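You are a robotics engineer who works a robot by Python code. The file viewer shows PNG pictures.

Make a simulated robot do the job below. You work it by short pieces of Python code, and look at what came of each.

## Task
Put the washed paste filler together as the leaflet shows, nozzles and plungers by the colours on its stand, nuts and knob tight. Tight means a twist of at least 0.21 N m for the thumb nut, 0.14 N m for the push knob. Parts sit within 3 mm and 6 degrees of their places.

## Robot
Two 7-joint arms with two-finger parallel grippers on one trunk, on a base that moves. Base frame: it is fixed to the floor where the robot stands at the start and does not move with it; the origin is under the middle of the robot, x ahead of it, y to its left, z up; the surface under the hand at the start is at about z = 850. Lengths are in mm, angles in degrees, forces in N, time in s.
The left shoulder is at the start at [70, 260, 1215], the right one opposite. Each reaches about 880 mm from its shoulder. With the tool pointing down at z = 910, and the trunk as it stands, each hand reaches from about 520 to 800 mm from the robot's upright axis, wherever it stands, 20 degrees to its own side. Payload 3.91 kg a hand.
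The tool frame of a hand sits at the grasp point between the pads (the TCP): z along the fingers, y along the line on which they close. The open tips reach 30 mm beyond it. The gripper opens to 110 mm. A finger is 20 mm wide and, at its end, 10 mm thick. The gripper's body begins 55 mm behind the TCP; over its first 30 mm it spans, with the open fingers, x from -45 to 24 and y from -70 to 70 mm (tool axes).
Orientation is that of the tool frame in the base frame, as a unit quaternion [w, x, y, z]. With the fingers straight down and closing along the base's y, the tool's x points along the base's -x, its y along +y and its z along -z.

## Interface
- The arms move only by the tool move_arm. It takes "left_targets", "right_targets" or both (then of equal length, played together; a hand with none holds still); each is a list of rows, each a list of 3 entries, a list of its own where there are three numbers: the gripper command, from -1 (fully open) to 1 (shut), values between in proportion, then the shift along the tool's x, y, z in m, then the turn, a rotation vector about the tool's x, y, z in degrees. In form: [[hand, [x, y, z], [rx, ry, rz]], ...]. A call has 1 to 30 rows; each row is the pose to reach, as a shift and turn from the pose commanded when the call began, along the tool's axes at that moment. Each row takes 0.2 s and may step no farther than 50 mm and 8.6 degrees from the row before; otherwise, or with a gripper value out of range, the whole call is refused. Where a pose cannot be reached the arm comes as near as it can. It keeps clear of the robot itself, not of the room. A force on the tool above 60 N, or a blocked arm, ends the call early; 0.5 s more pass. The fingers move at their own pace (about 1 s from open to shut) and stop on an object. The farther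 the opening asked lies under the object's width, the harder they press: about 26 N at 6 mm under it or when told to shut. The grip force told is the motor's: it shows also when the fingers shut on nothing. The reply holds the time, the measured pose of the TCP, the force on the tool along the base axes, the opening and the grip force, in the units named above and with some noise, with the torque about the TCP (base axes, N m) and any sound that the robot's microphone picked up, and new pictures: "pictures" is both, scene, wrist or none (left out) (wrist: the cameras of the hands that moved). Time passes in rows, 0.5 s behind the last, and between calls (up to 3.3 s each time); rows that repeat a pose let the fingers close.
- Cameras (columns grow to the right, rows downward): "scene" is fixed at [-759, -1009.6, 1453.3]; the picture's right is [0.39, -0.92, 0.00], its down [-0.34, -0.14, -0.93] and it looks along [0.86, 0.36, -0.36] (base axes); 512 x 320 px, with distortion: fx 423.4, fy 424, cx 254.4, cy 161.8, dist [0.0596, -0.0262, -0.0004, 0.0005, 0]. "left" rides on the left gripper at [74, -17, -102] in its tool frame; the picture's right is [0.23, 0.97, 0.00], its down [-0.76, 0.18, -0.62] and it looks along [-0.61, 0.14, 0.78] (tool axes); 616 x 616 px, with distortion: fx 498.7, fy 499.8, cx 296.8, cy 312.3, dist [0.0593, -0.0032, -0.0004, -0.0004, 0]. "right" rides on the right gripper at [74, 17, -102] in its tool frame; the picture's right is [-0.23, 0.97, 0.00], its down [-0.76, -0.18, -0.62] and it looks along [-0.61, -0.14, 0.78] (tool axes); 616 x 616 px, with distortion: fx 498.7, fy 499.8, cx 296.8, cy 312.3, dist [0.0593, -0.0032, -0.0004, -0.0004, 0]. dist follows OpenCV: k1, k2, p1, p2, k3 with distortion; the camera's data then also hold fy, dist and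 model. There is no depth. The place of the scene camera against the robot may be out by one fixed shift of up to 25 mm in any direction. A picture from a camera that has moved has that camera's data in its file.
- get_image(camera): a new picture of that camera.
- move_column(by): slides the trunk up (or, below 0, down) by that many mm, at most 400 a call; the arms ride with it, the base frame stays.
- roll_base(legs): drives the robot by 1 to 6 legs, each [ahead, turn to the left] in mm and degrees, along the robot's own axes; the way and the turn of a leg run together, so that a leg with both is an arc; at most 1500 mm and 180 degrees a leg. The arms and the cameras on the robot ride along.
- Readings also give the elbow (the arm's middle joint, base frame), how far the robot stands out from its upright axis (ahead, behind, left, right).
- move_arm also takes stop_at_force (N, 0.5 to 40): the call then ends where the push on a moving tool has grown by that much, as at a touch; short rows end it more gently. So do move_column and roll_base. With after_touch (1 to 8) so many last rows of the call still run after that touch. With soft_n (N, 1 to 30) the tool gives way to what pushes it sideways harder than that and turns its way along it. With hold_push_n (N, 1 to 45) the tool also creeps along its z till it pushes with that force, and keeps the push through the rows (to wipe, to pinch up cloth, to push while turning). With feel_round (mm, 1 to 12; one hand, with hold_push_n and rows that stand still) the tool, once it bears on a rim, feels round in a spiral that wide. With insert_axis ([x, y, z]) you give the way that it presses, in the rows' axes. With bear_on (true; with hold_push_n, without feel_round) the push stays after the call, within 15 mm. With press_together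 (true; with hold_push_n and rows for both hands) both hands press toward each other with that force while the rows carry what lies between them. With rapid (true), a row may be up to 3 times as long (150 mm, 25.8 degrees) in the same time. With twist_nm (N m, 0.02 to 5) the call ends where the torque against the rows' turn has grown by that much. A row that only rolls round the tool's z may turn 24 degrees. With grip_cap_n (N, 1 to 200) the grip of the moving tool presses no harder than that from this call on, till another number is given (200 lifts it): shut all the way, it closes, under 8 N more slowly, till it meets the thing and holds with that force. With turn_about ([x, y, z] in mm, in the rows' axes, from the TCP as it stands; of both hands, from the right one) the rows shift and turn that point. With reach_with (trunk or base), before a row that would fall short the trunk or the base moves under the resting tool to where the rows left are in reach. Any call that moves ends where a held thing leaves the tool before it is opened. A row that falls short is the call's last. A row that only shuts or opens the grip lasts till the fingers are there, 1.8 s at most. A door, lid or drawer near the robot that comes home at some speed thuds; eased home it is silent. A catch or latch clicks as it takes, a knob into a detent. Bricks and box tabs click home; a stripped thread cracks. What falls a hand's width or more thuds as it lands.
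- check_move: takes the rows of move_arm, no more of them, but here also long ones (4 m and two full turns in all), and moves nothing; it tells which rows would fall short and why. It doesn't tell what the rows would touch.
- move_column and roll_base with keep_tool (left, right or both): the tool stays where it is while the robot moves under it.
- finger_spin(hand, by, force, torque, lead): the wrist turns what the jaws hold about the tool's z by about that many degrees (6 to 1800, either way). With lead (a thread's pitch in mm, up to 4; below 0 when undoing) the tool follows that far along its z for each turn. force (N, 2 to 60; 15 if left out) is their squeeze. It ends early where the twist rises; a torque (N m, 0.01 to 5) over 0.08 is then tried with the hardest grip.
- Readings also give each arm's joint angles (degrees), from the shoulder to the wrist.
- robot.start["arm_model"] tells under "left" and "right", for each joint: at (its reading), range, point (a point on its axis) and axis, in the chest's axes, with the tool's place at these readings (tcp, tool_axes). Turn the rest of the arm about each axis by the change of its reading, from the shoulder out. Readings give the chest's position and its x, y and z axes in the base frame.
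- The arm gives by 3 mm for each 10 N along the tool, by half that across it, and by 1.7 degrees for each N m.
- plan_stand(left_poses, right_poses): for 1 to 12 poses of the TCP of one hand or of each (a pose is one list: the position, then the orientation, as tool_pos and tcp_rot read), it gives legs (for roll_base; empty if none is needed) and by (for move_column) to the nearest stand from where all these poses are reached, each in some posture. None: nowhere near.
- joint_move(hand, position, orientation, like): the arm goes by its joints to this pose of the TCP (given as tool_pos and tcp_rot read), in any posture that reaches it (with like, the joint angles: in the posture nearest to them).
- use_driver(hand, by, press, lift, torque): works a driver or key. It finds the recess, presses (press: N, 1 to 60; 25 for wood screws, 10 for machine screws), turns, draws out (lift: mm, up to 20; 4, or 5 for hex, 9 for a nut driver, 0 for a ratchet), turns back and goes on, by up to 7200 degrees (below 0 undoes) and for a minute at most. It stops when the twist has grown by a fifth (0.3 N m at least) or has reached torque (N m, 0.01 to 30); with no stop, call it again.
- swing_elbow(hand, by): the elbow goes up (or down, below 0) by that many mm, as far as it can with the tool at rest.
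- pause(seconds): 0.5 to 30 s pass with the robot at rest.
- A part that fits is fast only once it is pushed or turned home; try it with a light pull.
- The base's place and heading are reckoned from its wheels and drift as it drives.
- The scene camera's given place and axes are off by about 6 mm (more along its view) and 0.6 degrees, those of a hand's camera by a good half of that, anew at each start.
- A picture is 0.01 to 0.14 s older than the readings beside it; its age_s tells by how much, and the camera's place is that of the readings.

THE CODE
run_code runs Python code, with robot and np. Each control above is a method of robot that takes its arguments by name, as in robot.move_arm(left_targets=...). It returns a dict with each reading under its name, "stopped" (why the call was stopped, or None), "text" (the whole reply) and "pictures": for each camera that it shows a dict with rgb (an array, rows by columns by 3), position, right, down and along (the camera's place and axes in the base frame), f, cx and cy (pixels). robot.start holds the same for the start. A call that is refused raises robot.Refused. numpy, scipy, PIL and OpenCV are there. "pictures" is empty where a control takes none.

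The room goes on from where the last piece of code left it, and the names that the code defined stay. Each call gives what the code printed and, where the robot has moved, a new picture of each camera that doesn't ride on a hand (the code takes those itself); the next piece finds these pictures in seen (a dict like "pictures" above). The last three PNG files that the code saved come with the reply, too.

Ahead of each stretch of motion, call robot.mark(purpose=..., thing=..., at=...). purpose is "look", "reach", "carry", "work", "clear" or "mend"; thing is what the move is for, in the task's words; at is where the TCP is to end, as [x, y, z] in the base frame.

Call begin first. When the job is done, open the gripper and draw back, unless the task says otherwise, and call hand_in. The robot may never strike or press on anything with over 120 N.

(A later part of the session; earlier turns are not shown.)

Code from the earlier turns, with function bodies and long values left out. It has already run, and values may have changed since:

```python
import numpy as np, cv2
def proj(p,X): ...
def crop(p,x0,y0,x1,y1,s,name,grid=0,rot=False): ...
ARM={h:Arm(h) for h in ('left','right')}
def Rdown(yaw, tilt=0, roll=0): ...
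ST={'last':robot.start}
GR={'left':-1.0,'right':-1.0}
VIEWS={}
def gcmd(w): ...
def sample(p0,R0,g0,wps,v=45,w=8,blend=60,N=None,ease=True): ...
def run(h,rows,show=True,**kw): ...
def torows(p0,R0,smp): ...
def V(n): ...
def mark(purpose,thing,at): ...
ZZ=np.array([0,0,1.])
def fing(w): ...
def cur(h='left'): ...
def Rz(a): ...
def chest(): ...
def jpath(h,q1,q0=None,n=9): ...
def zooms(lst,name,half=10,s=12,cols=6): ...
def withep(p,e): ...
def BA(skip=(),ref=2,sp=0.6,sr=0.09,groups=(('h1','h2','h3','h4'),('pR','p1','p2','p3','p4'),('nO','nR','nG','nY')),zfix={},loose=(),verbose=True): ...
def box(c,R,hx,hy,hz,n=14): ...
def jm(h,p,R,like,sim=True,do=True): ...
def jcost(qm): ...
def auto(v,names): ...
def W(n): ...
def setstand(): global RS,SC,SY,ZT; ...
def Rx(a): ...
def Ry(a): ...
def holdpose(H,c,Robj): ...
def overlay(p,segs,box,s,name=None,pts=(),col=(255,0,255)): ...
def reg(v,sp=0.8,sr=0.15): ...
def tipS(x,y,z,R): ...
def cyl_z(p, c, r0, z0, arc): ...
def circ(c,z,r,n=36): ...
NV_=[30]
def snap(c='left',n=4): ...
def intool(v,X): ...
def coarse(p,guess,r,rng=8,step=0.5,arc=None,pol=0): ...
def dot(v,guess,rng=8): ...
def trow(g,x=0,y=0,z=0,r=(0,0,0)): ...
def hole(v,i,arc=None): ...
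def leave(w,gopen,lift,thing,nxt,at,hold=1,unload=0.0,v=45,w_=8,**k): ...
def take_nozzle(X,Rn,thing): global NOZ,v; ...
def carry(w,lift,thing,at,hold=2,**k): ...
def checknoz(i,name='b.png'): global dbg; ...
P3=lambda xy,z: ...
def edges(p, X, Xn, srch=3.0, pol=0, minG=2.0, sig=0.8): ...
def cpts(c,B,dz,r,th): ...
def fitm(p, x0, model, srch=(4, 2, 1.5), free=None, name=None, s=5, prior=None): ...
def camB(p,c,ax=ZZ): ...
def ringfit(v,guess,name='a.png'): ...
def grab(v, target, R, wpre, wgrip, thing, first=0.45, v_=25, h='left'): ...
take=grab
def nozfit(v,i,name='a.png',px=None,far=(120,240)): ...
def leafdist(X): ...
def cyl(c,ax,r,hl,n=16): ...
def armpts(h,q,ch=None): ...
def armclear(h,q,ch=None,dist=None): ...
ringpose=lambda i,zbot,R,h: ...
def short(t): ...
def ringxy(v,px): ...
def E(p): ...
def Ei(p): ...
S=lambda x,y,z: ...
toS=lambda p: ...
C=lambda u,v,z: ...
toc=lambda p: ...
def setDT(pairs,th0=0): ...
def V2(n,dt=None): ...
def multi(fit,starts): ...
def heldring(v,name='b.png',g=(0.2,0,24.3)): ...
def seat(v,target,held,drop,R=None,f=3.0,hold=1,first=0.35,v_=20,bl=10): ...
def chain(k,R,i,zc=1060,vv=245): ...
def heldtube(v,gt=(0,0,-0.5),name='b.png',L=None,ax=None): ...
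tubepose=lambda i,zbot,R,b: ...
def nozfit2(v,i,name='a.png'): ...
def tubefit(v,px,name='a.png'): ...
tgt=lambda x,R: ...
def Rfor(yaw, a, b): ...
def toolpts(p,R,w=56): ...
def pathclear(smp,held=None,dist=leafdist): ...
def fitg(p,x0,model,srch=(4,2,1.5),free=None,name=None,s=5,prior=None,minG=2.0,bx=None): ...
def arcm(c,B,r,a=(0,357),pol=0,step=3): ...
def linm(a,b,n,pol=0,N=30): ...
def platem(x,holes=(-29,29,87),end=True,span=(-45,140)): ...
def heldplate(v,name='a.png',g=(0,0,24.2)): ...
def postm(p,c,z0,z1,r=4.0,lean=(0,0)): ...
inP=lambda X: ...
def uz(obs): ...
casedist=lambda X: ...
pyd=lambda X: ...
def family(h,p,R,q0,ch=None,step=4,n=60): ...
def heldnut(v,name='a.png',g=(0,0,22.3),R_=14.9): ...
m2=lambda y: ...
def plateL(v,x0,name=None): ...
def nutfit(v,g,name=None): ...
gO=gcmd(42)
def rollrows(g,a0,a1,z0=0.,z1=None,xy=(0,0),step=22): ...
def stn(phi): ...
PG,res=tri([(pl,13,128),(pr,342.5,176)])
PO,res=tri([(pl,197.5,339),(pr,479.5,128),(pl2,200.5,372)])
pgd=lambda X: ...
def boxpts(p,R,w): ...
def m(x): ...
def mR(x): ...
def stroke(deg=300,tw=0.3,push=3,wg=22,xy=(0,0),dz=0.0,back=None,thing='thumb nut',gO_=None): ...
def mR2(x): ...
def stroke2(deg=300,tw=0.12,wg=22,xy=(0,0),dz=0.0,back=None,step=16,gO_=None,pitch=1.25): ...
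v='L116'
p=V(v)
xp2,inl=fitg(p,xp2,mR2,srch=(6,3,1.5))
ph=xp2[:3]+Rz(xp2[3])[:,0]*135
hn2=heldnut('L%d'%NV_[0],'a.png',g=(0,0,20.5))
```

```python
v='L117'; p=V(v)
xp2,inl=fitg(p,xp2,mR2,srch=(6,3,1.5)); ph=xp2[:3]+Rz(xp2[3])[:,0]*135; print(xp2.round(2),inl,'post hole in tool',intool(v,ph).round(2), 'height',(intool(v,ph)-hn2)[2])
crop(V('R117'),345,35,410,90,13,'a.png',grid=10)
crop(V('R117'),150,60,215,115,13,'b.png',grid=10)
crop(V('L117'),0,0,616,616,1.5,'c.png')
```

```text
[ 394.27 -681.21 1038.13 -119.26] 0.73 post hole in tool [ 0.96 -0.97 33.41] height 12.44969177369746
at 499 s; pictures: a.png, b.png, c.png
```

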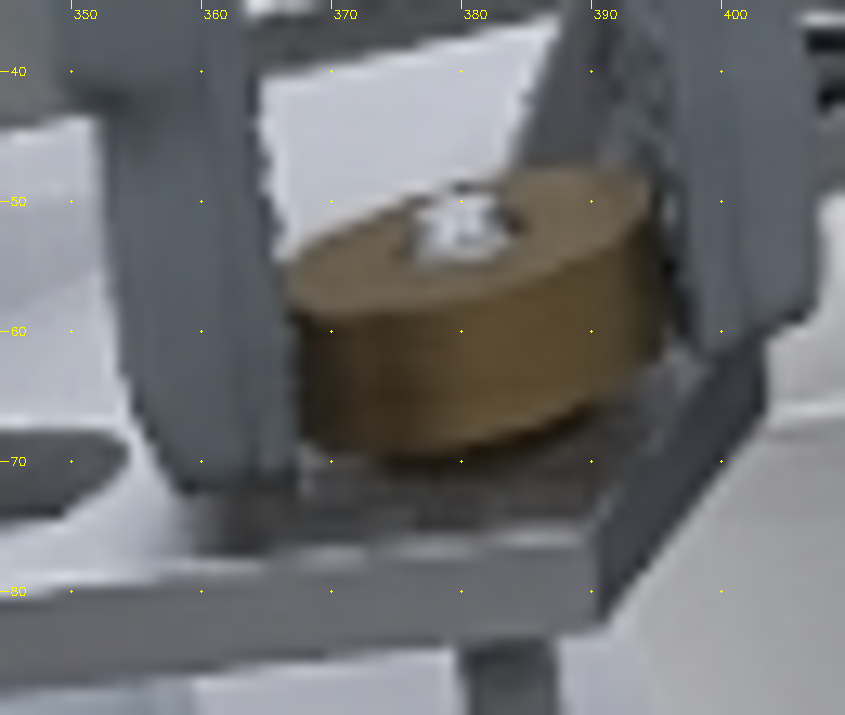

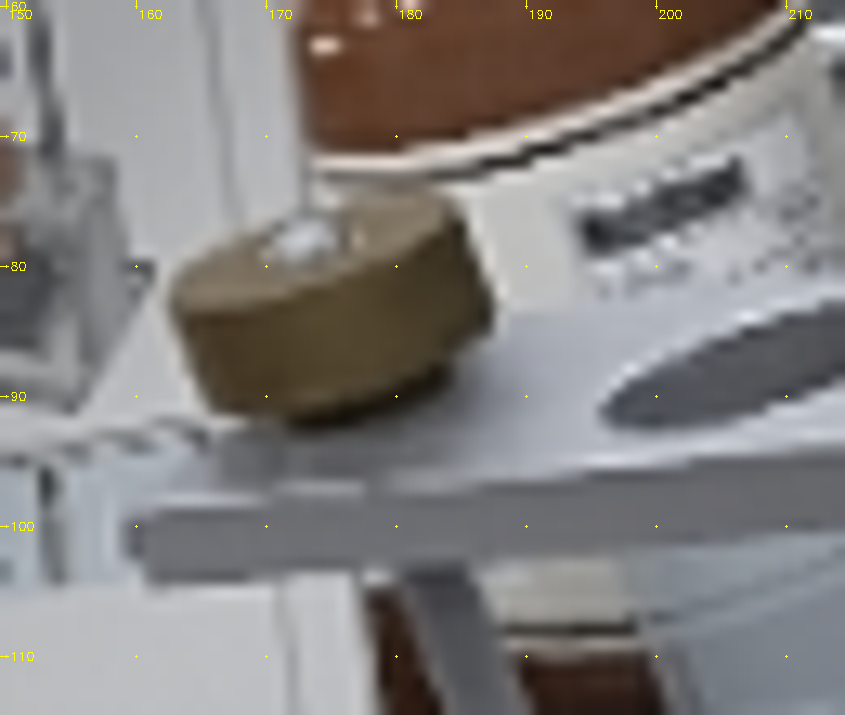

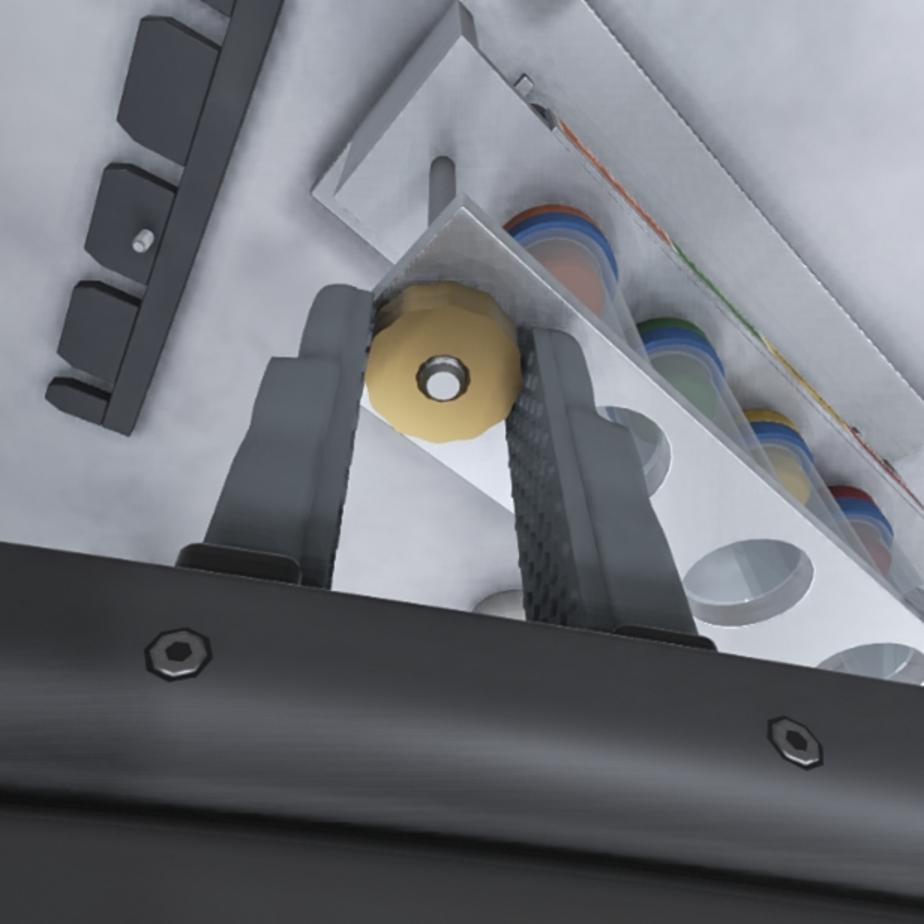

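```python
r=stroke2(220,tw=0.1,dz=-0.5,back=220,step=8)
print(r['text'][:120])
print(snap('left'),snap('right'))
crop(V('R%d'%NV_[0]),140,10,440,130,3.3,'b.png',grid=20)
hn2=heldnut('L%d'%NV_[0],'a.png',g=(0,0,20.5))
```

```text
t=503.3 stop=None left p=[ 329.5 -799.1 1072.7] ytr=[-140.29, -0.2, -0.17] F=[0.8, 0.3, 0.4] T=[-0.02, 0.01, 0.01] w=28.5 g=25.5 q=[88.4, 14.3, -109.5, 62.0, -71.8, 7.9, 76.6] chest z=1429.7
t=509.6 stop=stopped in row 16 (left hand): the torque grew by the amount asked; the commanded pose is now the measured one left p=[ 330.6 -798.7 1072. ] ytr=[108.28, 0.1, -0.27] F=[-0.2, -0.3, 1.2] T=[0.01, -0.01, -0.05] w=27.2 g=22.3 q=[95.1, 11.9, -126.4, 67.1, -58.8, 17.7, -25.4] chest z=1426.6
   >> ['stopped in row 16 (left hand): the torque grew by the amount asked; the commanded pose is now the measured one']
clock: 509.6
left_tool_pos: [330.1, -798.1, 1071.6]
left_tcp_rot: [-0.002, 0.811, -0.585, 0.001]
left_contact_force: [-0
L118 R118
held nut [-1.07  0.09 22.04] 0.66
at 510 s; pictures: scene, b.png, a.png
```

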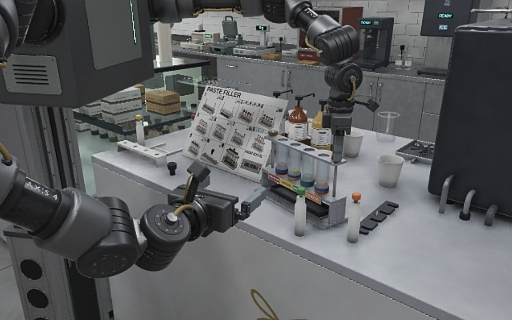

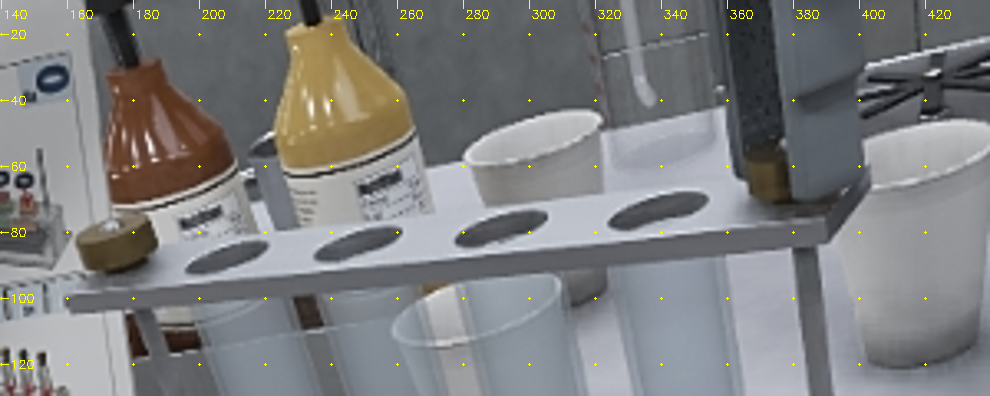

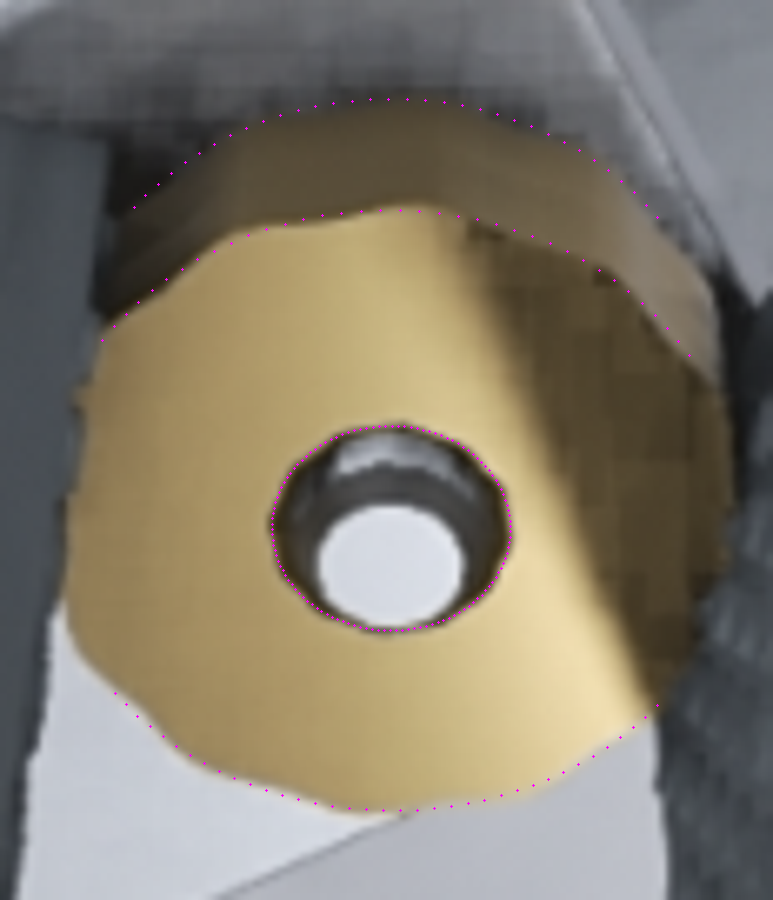

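```python
g=gcmd(19)
rows=[trow(g,0,0,1.25*a/360,(0,0,a)) for a in np.arange(1,29)*3.0]
r=run('left',rows,twist_nm=0.33,turn_about=[-0.5,0,0])
print(r['text'][:120])
print(snap('left'),snap('right'))
crop(V('R%d'%NV_[0]),140,10,440,230,3.3,'b.png',grid=20)
hn2=heldnut('L%d'%NV_[0],'a.png',g=(0,0,21.5))
```

```text
t=515.7 stop=None left p=[ 329.6 -798.2 1071.9] ytr=[24.72, 0.4, -0.0] F=[1.6, -2.0, 0.4] T=[0.0, 0.07, 0.17] w=27.2 g=22.8 q=[96.4, 11.7, -128.5, 68.5, -57.0, 18.7, -107.4] chest z=1423.7
clock: 515.7
left_tool_pos: [330.2, -797.9, 1072.1]
left_tcp_rot: [0.002, -0.214, 0.977, 0.0]
left_contact_force: [1.6, 
L119 R119
held nut [-1.24  0.14 22.39] 0.57
at 516 s; pictures: scene, b.png, a.png
```

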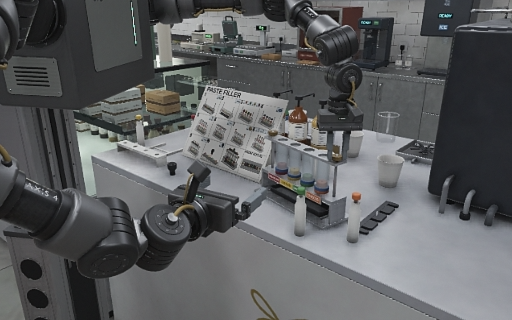

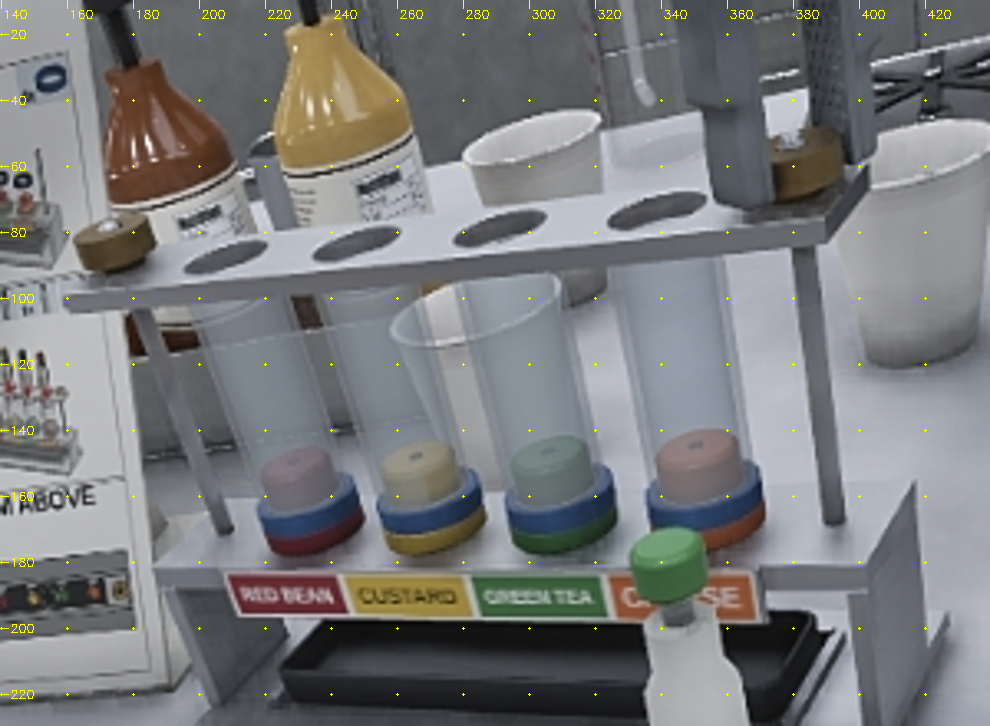

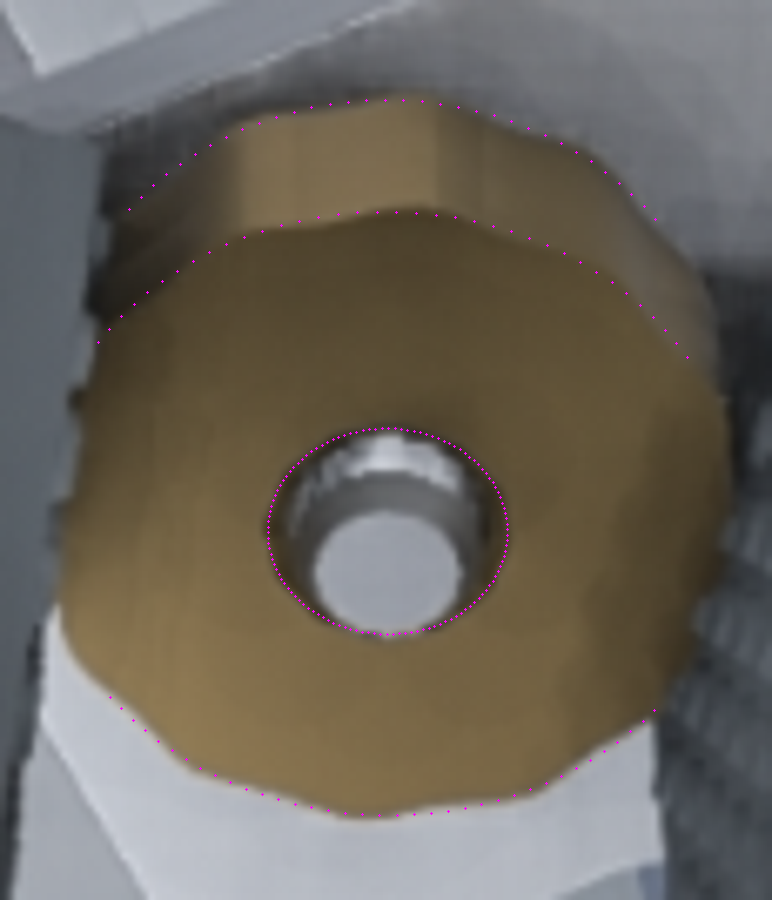

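```python
print(robot.start['arm_model']['left']['joints'][6] if 'joints' in robot.start['arm_model']['left'] else robot.start['arm_model']['left'].keys())
rows=[trow(g,0,0,1.25*a/360,(0,0,a)) for a in np.arange(1,15)*4.0]
print(robot.check_move(left_targets=rows)['text'][:200])
r=run('left',rows,twist_nm=0.16,turn_about=[-0.8,0,0])
print(r['text'][:220])
print(snap('left'),snap('right'))
crop(V('R%d'%NV_[0]),140,10,440,230,3.3,'b.png',grid=20)
hn2=heldnut('L%d'%NV_[0],'a.png',g=(0,0,21.5))
```

```text
dict_keys(['at', 'range', 'point', 'axis', 'slides', 'tcp', 'tool_axes'])
every row is in reach
t=520.1 stop=stopped in row 11 (left hand): the torque grew by the amount asked; the commanded pose is now the measured one left p=[ 329.1 -799.2 1071.8] ytr=[-15.87, 0.52, 0.06] F=[0.9, -2.0, 1.4] T=[-0.08, -0.05, -0.06] w=27.2 g=22.8 q=[96.8, 11.1, -130.4, 68.8, -55.2, 19.2, -146.7] chest z=1424.9
   >> ['stopped in row 11 (left hand): the torque grew by the amount asked; the commanded pose is now the measured one']
clock: 520.1
left_tool_pos: [329.9, -797.7, 1072.0]
left_tcp_rot: [0.004, 0.137, 0.991, 0.0]
left_contact_force: [0.9, -2.0, 1.4]
left_wrist_torque: [-0.08, -0.05, -0.06]
left_gripper_width: 27.2
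left_grip_force: 22.8
le
L120 R120
held nut [-1.41  0.12 22.36] 0.66
at 520 s; pictures: scene, b.png, a.png
```

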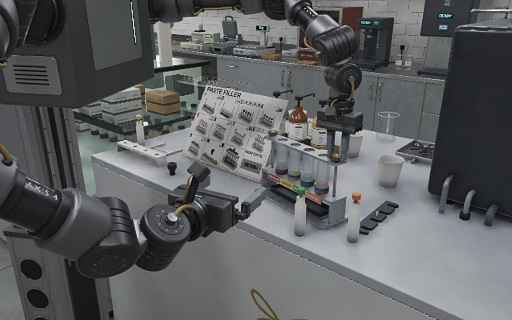

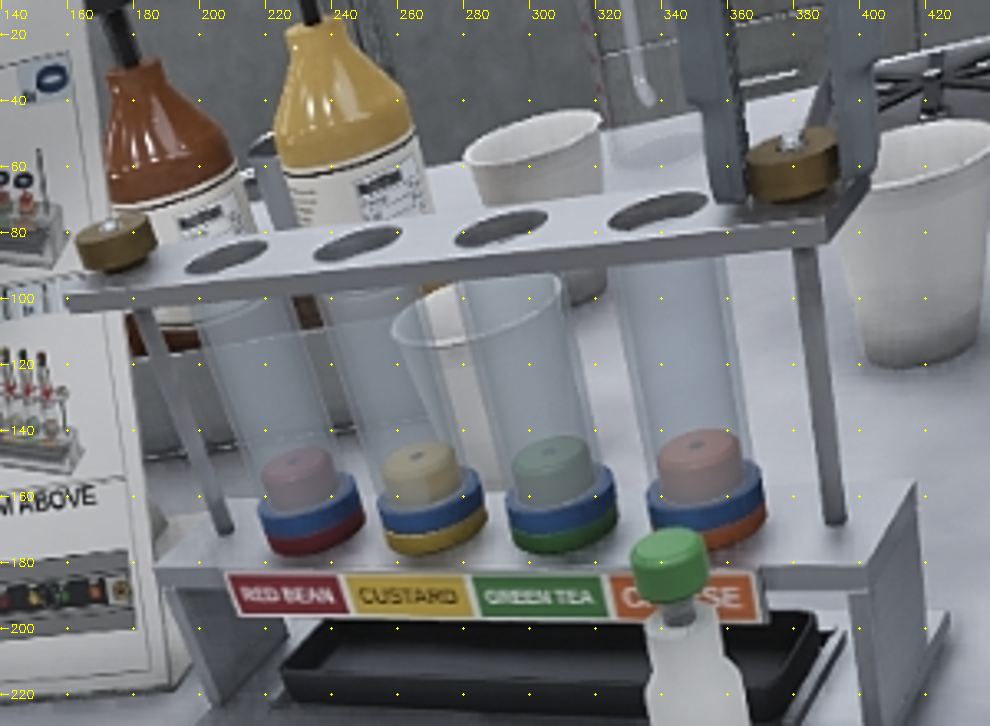

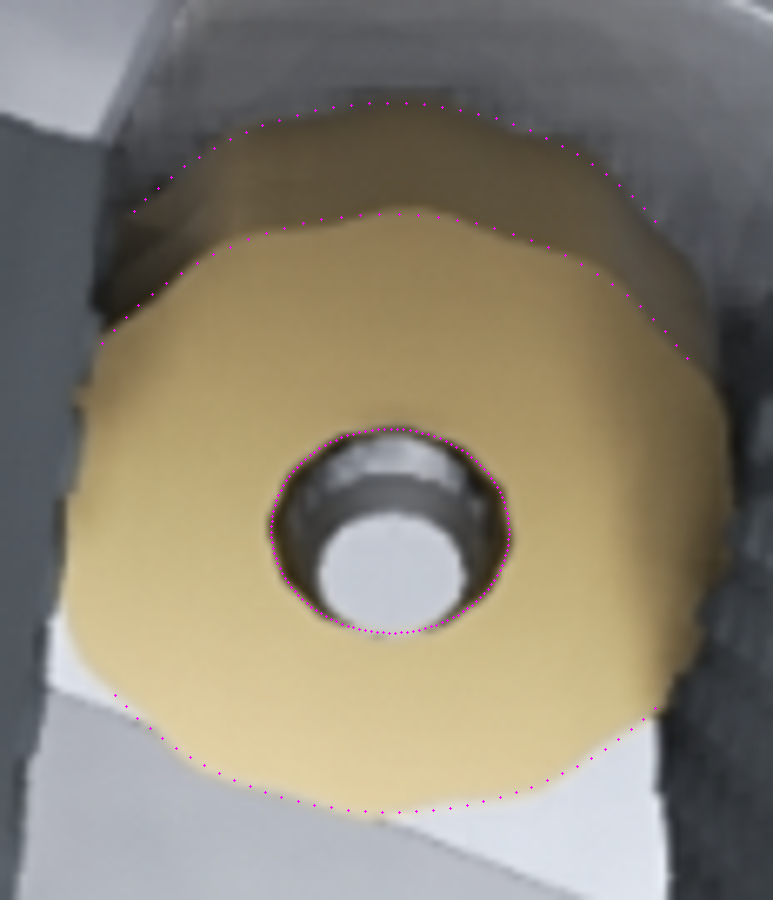

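```python
print(robot.start['arm_model']['left']['range'])
rows=[trow(g,0,0,1.25*a/360,(0,0,a)) for a in np.arange(1,13)*2.0]
print(robot.check_move(left_targets=rows)['text'][:200])
r=run('left',rows,twist_nm=0.32,turn_about=[-1.0,0,0])
print(r['text'][:220])
```

```text
[[-66.0, 170.0], [-23.0, 147.0], [-147.0, 147.0], [2.0, 144.0], [-84.0, 84.0], [-115.0, 115.0], [-172.0, 172.0]]
every row is in reach
t=521.0 stop=stopped in row 3 (left hand): the torque grew by the amount asked; the commanded pose is now the measured one left p=[ 329.3 -798.2 1072.1] ytr=[-17.37, 0.65, 0.02] F=[0.7, -2.2, -0.6] T=[0.0, -0.09, -0.12] w=27.2 g=22.4 q=[97.0, 11.1, -130.7, 69.1, -54.9, 19.2, -148.0] chest z=1424.8
   >> ['stopped in row 3 (left hand): the torque grew by the amount asked; the commanded pose is now the measured one']
clock: 521.0
left_tool_pos: [329.9, -797.7, 1072.0]
left_tcp_rot: [0.004, 0.151, 0.989, 0.0]
left_contact_force: [0.7, -2.2, -0.6]
left_wrist_torque: [0.0, -0.09, -0.12]
left_gripper_width: 27.2
left_grip_force: 22.4
lef
at 521 s; pictures: scene
```

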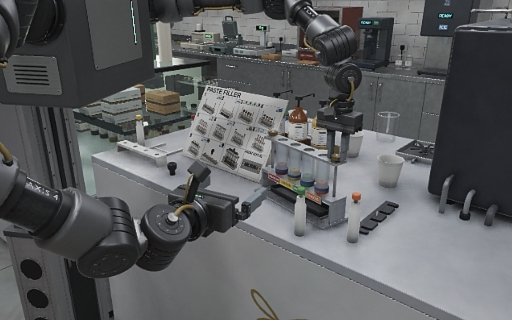

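```python
print(S(-135,0,1039.6), S(135,0,1039.6))
```

```text
[ 462.36556931 -563.38707432 1039.6       ] [ 329.92638525 -798.67384089 1039.6       ]
at 521 s; pictures: none, as the robot has not moved
```

```python
pL=S(-135,0,1105)+np.array([-0.5,0,0]); q=np.array(ST['last']['left_joint angles'])
for yaw in (60,120,180,240):
    c,A=chest(); qq,e=ARM['left'].ik(A.T@(pL-c),A.T@Rdown(yaw),np.r_[q[:6],-148+(yaw+17)])
    print(yaw,qq.round(0),round(e,2))
p0,R0=cur('left')
for tot in (150,200):
    wps=[(p0+ZZ*30,Rdown(-17+10),gO,14),(P3(0.5*(p0[:2]+pL[:2]),1107),Rdown(-17+tot/2),gO),(pL,Rdown(-17+tot),gO)]
    smp=sample(p0,R0,gO,wps,v=40,w=20); rows=torows(p0,R0,smp)
    print(tot,len(rows),robot.check_move(left_targets=rows)['text'][:200], pathclear(smp).min())
print(np.array([r_[2] for r_ in rows]).round(1))
```

```text
60 [ 111.   51. -135.  121.  -59.   -3.  -68.] 0.02
120 [ 111.   51. -135.  121.  -59.   -3.   -8.] 0.02
180 [ 111.   51. -135.  121.  -59.   -3.   52.] 0.02
240 [ 111.   51. -135.  121.  -59.   -3.  112.] 0.02
150 10 every row is in reach 113.0
200 12 every row is in reach 125.0
[[-0.000e+00  4.000e-01 -6.100e+00]
 [-1.000e-01  6.000e-01 -2.360e+01]
 [-2.000e-01  6.000e-01 -4.320e+01]
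 [-3.000e-01  6.000e-01 -6.280e+01]
 [-5.000e-01  6.000e-01 -8.240e+01]
 [-6.000e-01  5.000e-01 -1.020e+02]
 [-7.000e-01  4.000e-01 -1.216e+02]
 [-8.000e-01  3.000e-01 -1.412e+02]
 [-9.000e-01  2.000e-01 -1.608e+02]
 [-1.000e+00  0.000e+00 -1.804e+02]
 [-1.100e+00 -1.000e-01 -1.937e+02]
 [-1.200e+00 -2.000e-01 -2.004e+02]]
at 521 s; pictures: scene
```

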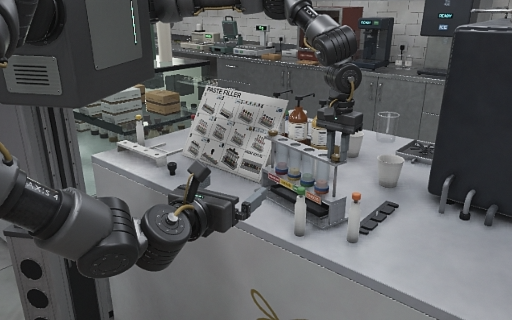

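```python
tot=225
wps=[(p0+ZZ*32,Rdown(-17+8),gO,14),(P3(0.5*(p0[:2]+pL[:2]),1108),Rdown(-17+tot/2),gO),(pL,Rdown(-17+tot),gO)]
smp=sample(p0,R0,gO,wps,v=40,w=20); smp+=[smp[-1]]; rows=torows(p0,R0,smp)
for r_ in rows: r_[2][0]=0.; r_[2][1]=0.
rows=[trow(gO)]+rows
print(len(rows),robot.check_move(left_targets=rows)['text'][:200]); print(np.array([r_[1] for r_ in rows[:5]])*1000)
mark('reach','left thumb nut',P3(pL[:2],1072))
r=run('left',rows)
v=snap('left'); print(v,snap('right'))
crop(V(v),150,40,500,400,2.5,'b.png',grid=20)
xn,inl=nutfit(v,S(-135,0,1052),'a.png'); print(xn.round(2),inl,intool(v,xn).round(2))
```

```text
16 every row is in reach
[[ 0.00000000e+00  0.00000000e+00  0.00000000e+00]
 [-1.91536859e-01  6.65171658e-03 -1.67694237e+01]
 [-3.51541605e+00  1.47155714e+01 -3.23893517e+01]
 [-8.55181263e+00  3.82237871e+01 -3.30152214e+01]
 [-1.35882092e+01  6.17320029e+01 -3.36410911e+01]]
Traceback (most recent call last):
  File "code211", line 8, in <module>
    r=run('left',rows)
  File "code9", line 58, in run
    r=robot.move_arm(**{h+'_targets':rows},**kw); GR[h]=rows[-1][0]; return upd(r,show,h)
Refused: row 3 steps farther than a row can; nothing moved
at 521 s; pictures: scene
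```

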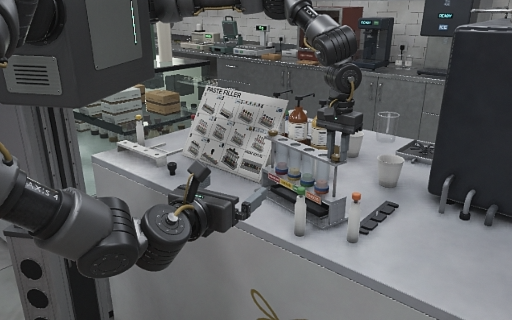

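```python
tot=200
wps=[(p0+ZZ*32,Rdown(-17+12),gO,12),(P3(0.5*(p0[:2]+pL[:2]),1108),Rdown(-17+tot/2),gO),(pL,Rdown(-17+tot),gO)]
smp=sample(p0,R0,gO,wps,v=40,w=8.3); smp+=[smp[-1]]*2; rows=[trow(gO)]+torows(p0,R0,smp)
print(len(rows),robot.check_move(left_targets=rows)['text'][:200]); print((np.array([r_[1] for r_ in rows[:6]])*1000).round(1))
if len(rows)<=30:
    r=run('left',rows)
    v=snap('left'); print(v,snap('right'))
    crop(V(v),150,40,500,400,2.5,'b.png',grid=20)
    xn,inl=nutfit(v,S(-135,0,1052),'a.png'); print(xn.round(2),inl,intool(v,xn).round(2))
```

```text
29 every row is in reach
[[  0.    0.    0. ]
 [ -0.1   0.   -9.6]
 [ -0.6   1.3 -26.6]
 [ -2.6  10.4 -32.2]
 [ -5.2  22.7 -32.6]
 [ -7.9  35.  -32.9]]
t=527.5 stop=None left p=[ 460.6 -562.7 1104.6] ytr=[-176.68, 0.28, 0.01] F=[-0.7, -0.7, -0.3] T=[-0.02, -0.03, 0.01] w=42.2 g=0.1 q=[97.6, 56.1, -115.4, 120.0, -71.2, -5.5, 53.0] chest z=1430.3
L121 R121
[ 461.64 -564.01 1051.37] 0.77 [ 1.33  1.32 53.47]
at 527 s; pictures: scene, b.png, a.png
```

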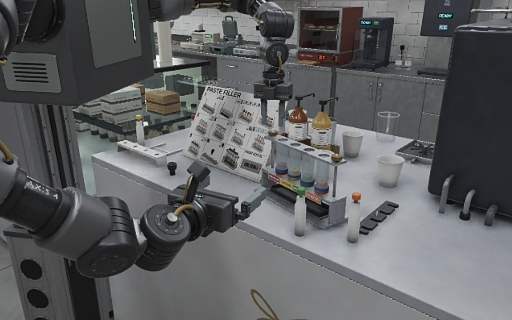

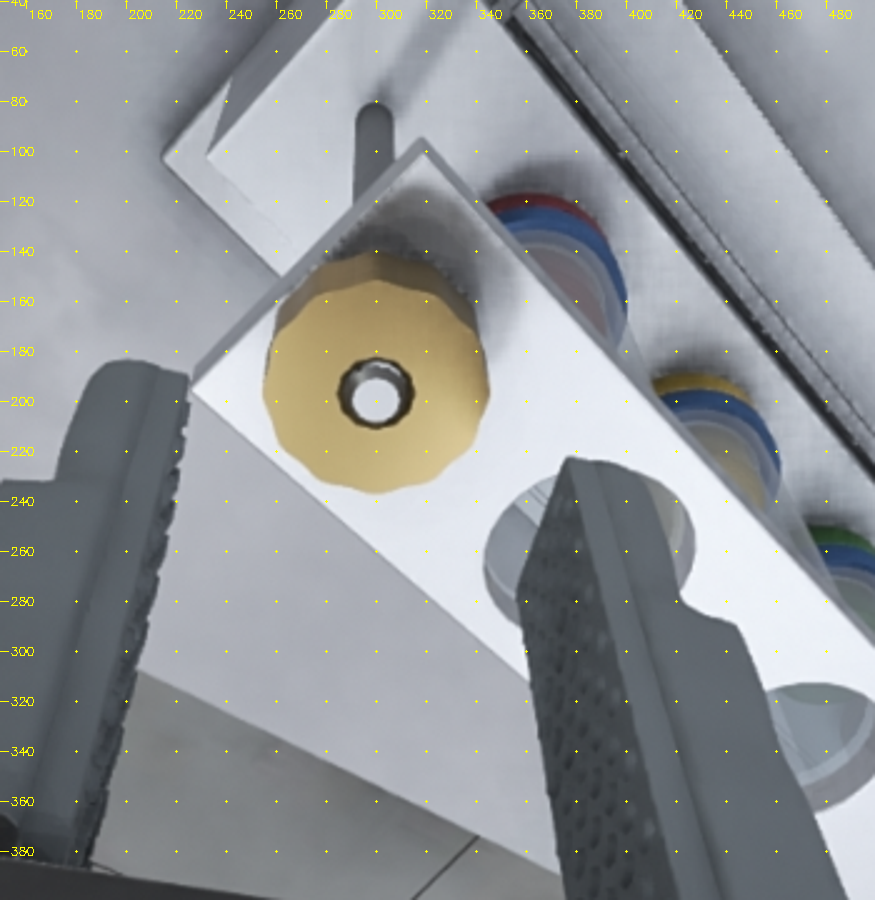

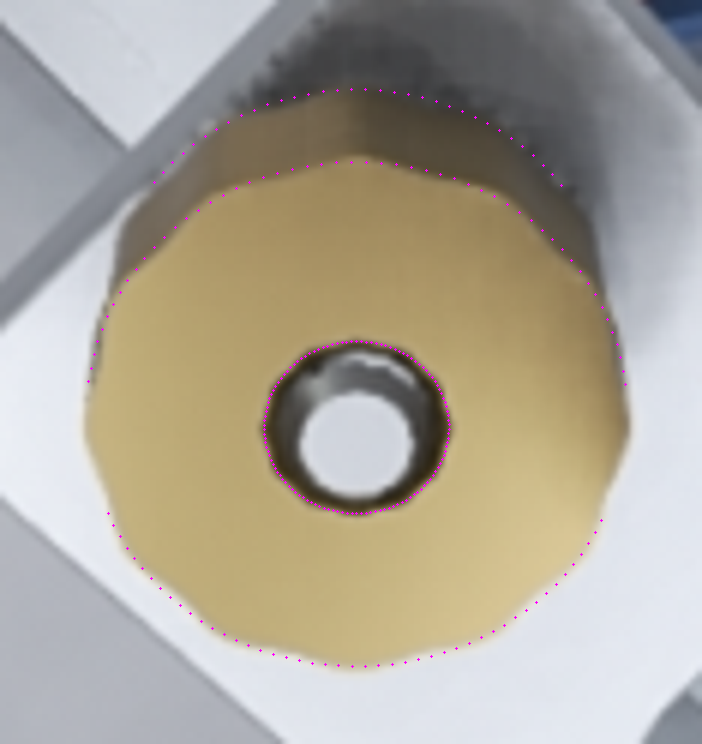

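```python
r=take(v,xn+ZZ*20.5,Rdown(183.3),42,20,'left thumb nut',first=0.6)
v=snap('left'); hn2=heldnut(v,'a.png',g=(0,0,20.5))
```

```text
shift [  1.2  -1.3 -33. ]
t=528.9 stop=None left p=[ 461.5 -564.  1072.6] ytr=[-176.78, -0.11, -0.17] F=[0.1, -1.2, -0.2] T=[0.03, -0.02, 0.0] w=29.1 g=23.2 q=[93.1, 55.1, -116.0, 116.9, -68.3, -8.9, 50.8] chest z=1431.3
held nut [-0.65  0.06 21.48] 0.73
at 529 s; pictures: scene, a.png
```

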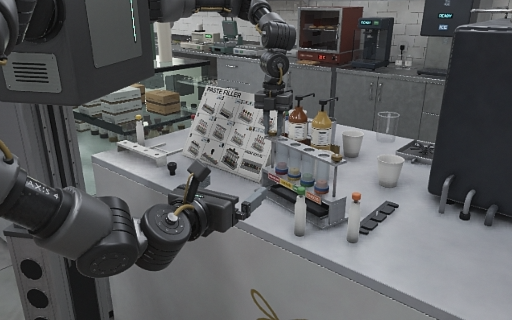

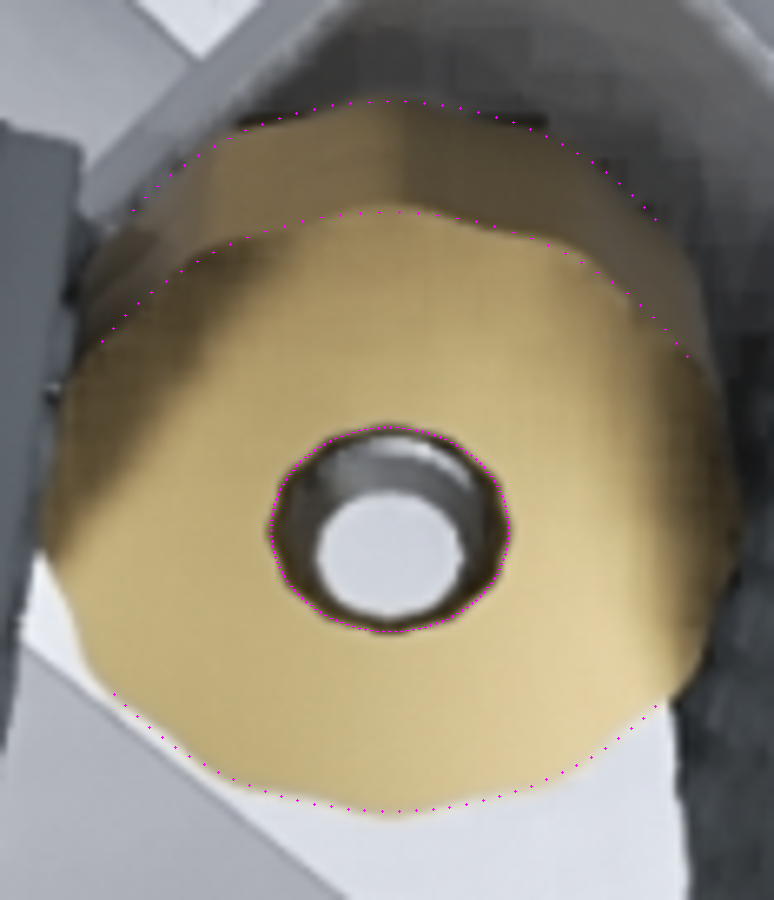

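```python
g=GR['left']
rows=rollrows(g,0,212,0,1.25*212/360,step=8)
print(len(rows),robot.check_move(left_targets=rows)['text'][:200])
mark('work','left thumb nut',[461.5,-564,1072])
r=run('left',rows,twist_nm=0.32,turn_about=[-0.6,0,0])
v=snap('left'); print(v,snap('right')); hn2=heldnut(v,'a.png',g=(0,0,21.5))
crop(V('R%d'%NV_[0]),140,10,440,230,3.3,'b.png',grid=20)
```

```text
28 every row is in reach
t=531.3 stop=stopped in row 7 (left hand): the torque grew by the amount asked; the commanded pose is now the measured one left p=[ 461.6 -563.5 1071.6] ytr=[140.36, 0.02, -0.17] F=[0.0, 0.9, -0.3] T=[-0.04, -0.09, -0.07] w=27.4 g=24.3 q=[93.9, 54.7, -117.9, 116.7, -66.8, -8.7, 7.6] chest z=1432.3
   >> ['stopped in row 7 (left hand): the torque grew by the amount asked; the commanded pose is now the measured one']
L123 R123
held nut [-0.77  0.12 21.27] 0.74
at 531 s; pictures: scene, a.png, b.png
```

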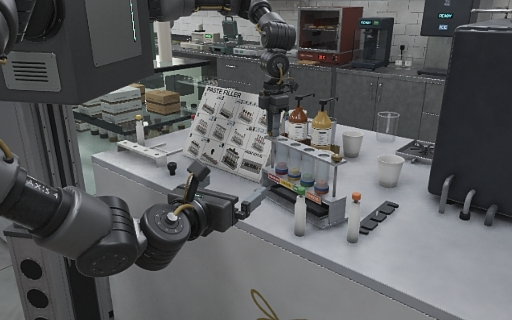

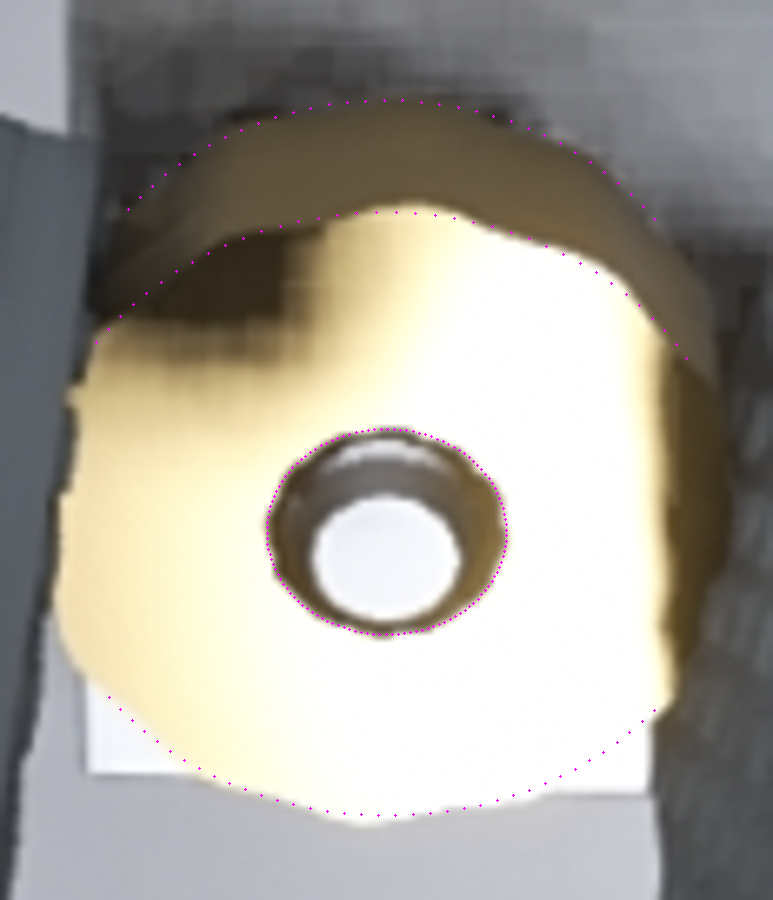

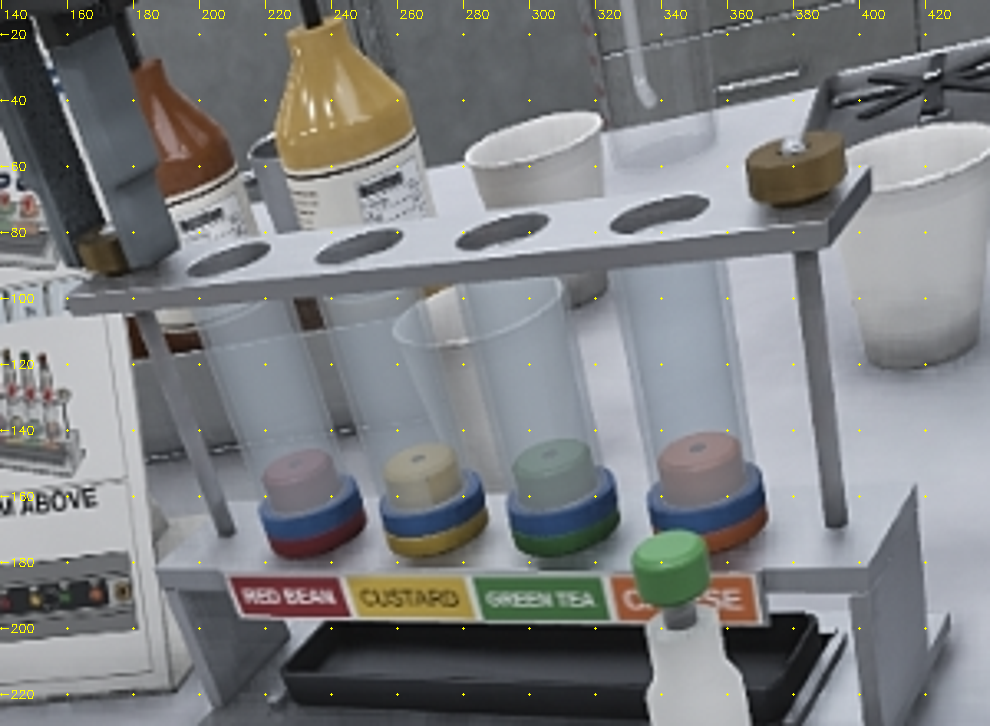

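```python
rows=[trow(g,0,0,1.25*a/360,(0,0,a)) for a in np.arange(1,31)*2.5]
r=run('left',rows,twist_nm=0.39,turn_about=[-0.7,0,0])
print(r['text'][:220])
v=snap('left'); print(v,snap('right')); hn2=heldnut(v,'a.png',g=(0,0,21.5))
```

```text
t=532.5 stop=stopped in row 3 (left hand): the torque grew by the amount asked; the commanded pose is now the measured one left p=[ 461.2 -563.4 1072.9] ytr=[135.62, 0.28, -0.21] F=[0.8, -1.2, 0.8] T=[-0.02, -0.06, 0.03] w=27.4 g=23.9 q=[93.8, 54.7, -117.8, 116.5, -67.0, -8.5, 3.0] chest z=1432.5
   >> ['stopped in row 3 (left hand): the torque grew by the amount asked; the commanded pose is now the measured one']
clock: 532.5
left_tool_pos: [462.6, -562.5, 1072.1]
left_tcp_rot: [-0.003, 0.926, -0.378, 0.0]
left_contact_force: [0.8, -1.2, 0.8]
left_wrist_torque: [-0.02, -0.06, 0.03]
left_gripper_width: 27.4
left_grip_force: 23.9
l
L124 R124
held nut [-1.06  0.14 21.57] 0.75
at 533 s; pictures: scene, a.png
```

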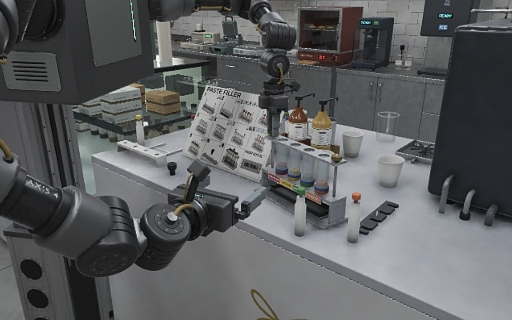

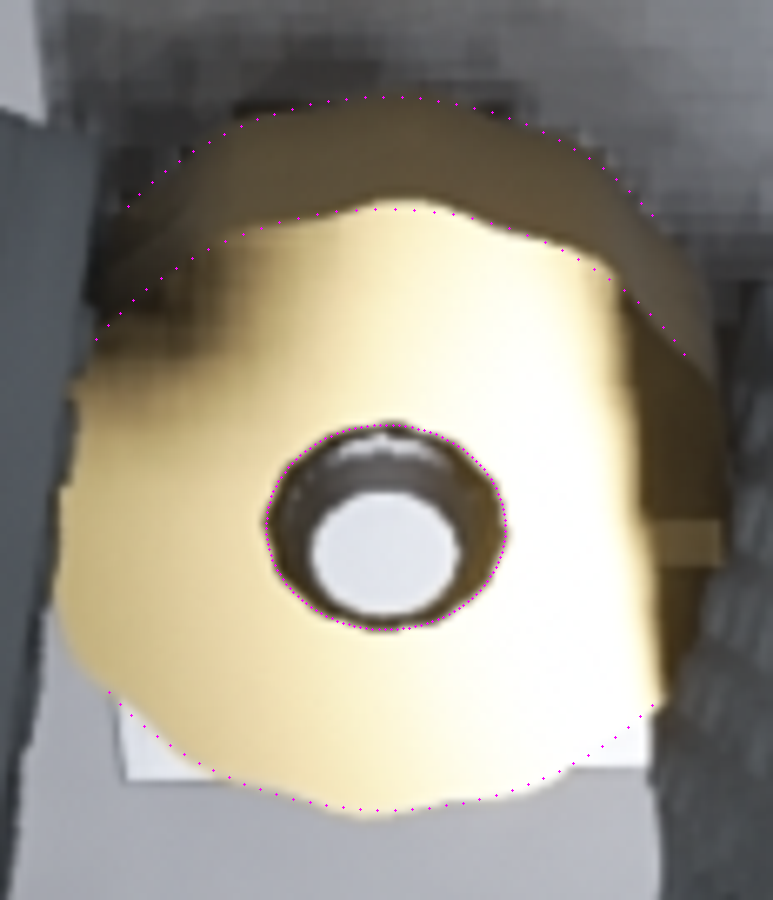

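```python
v='L121'; p=V(v)
def mL2(x):
    B=Rz(x[3]); c=x[:3]; ex,ey=B[:,0],B[:,1]
    return [arcm(c-ex*29,B,16.39),linm(c-ex*147-ey*22.66,c-ex*20-ey*22.66,-ey,0,60),linm(c-ex*147+ey*22.66,c-ex*20+ey*22.66,ey,0,60),linm(c-ex*149.65-ey*20,c-ex*149.65+ey*20,-ex,0,30)]
xl,inl=fitg(p,np.r_[S(0,0,1039),-119.4],mL2,srch=(6,3,1.5),name='a.png'); print(xl.round(2),inl, 'nut above plate',xn[2]-xl[2])
print(S(0,0,1039))
crop(V('R124'),140,10,440,330,3,'b.png',grid=20)
print(PG,PO)
```

```text
[ 395.94 -682.1  1038.54 -119.06] 0.66 nut above plate 12.835037012344856
[ 396.14597728 -681.0304576  1039.        ]
[ 229.73403866 -735.89441796  985.0273465 ] [ 255.39612654 -872.58700896  983.9201965 ]
at 533 s; pictures: a.png, b.png
```

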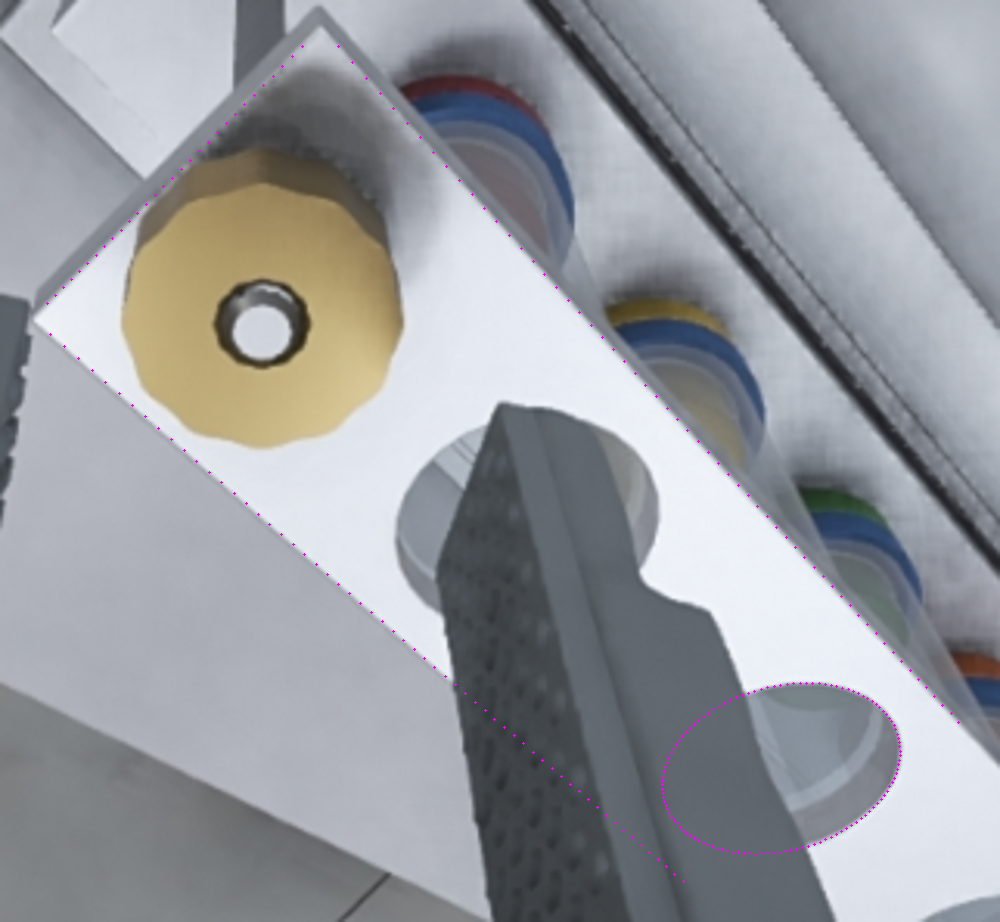

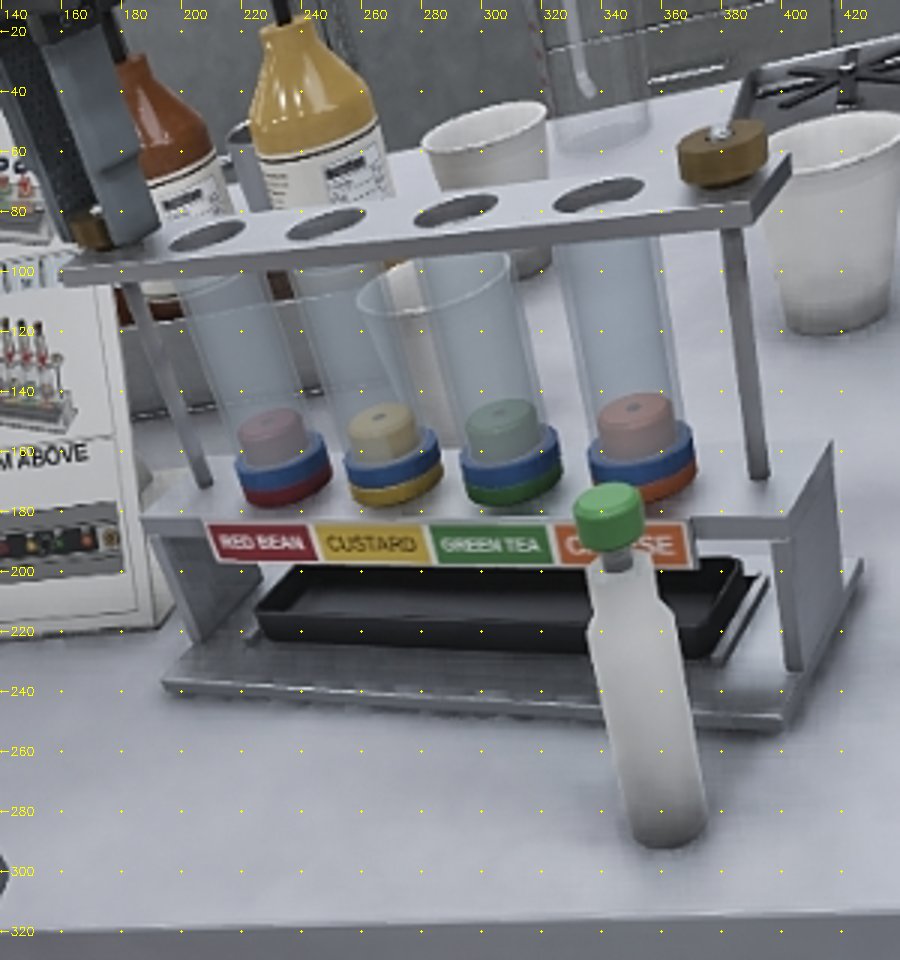

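```python
p=V('R124')
crop(p,315,160,395,300,7,'a.png',grid=10)
c=PG.copy(); B=camB(p,c)
segs=[]
for z,r_ in ((985,11),(973,11),(964,11),(945,11),(941,14.7),(851,14.7)):
    segs.append(cpts(np.r_[c[:2],z],B,0,r_,np.radians(np.arange(0,360,6))))
overlay(p,segs,(315,160,395,300),7,'b.png')
print([k for k in VIEWS if k[0]=='L' and (lambda uv:(20<uv[0]<600 and 20<uv[1]<380))(proj(V(k),PG[None])[0]) and k[1:].isdigit() and int(k[1:])>100])
```

```text
['L109', 'L118']
at 533 s; pictures: a.png, b.png
```

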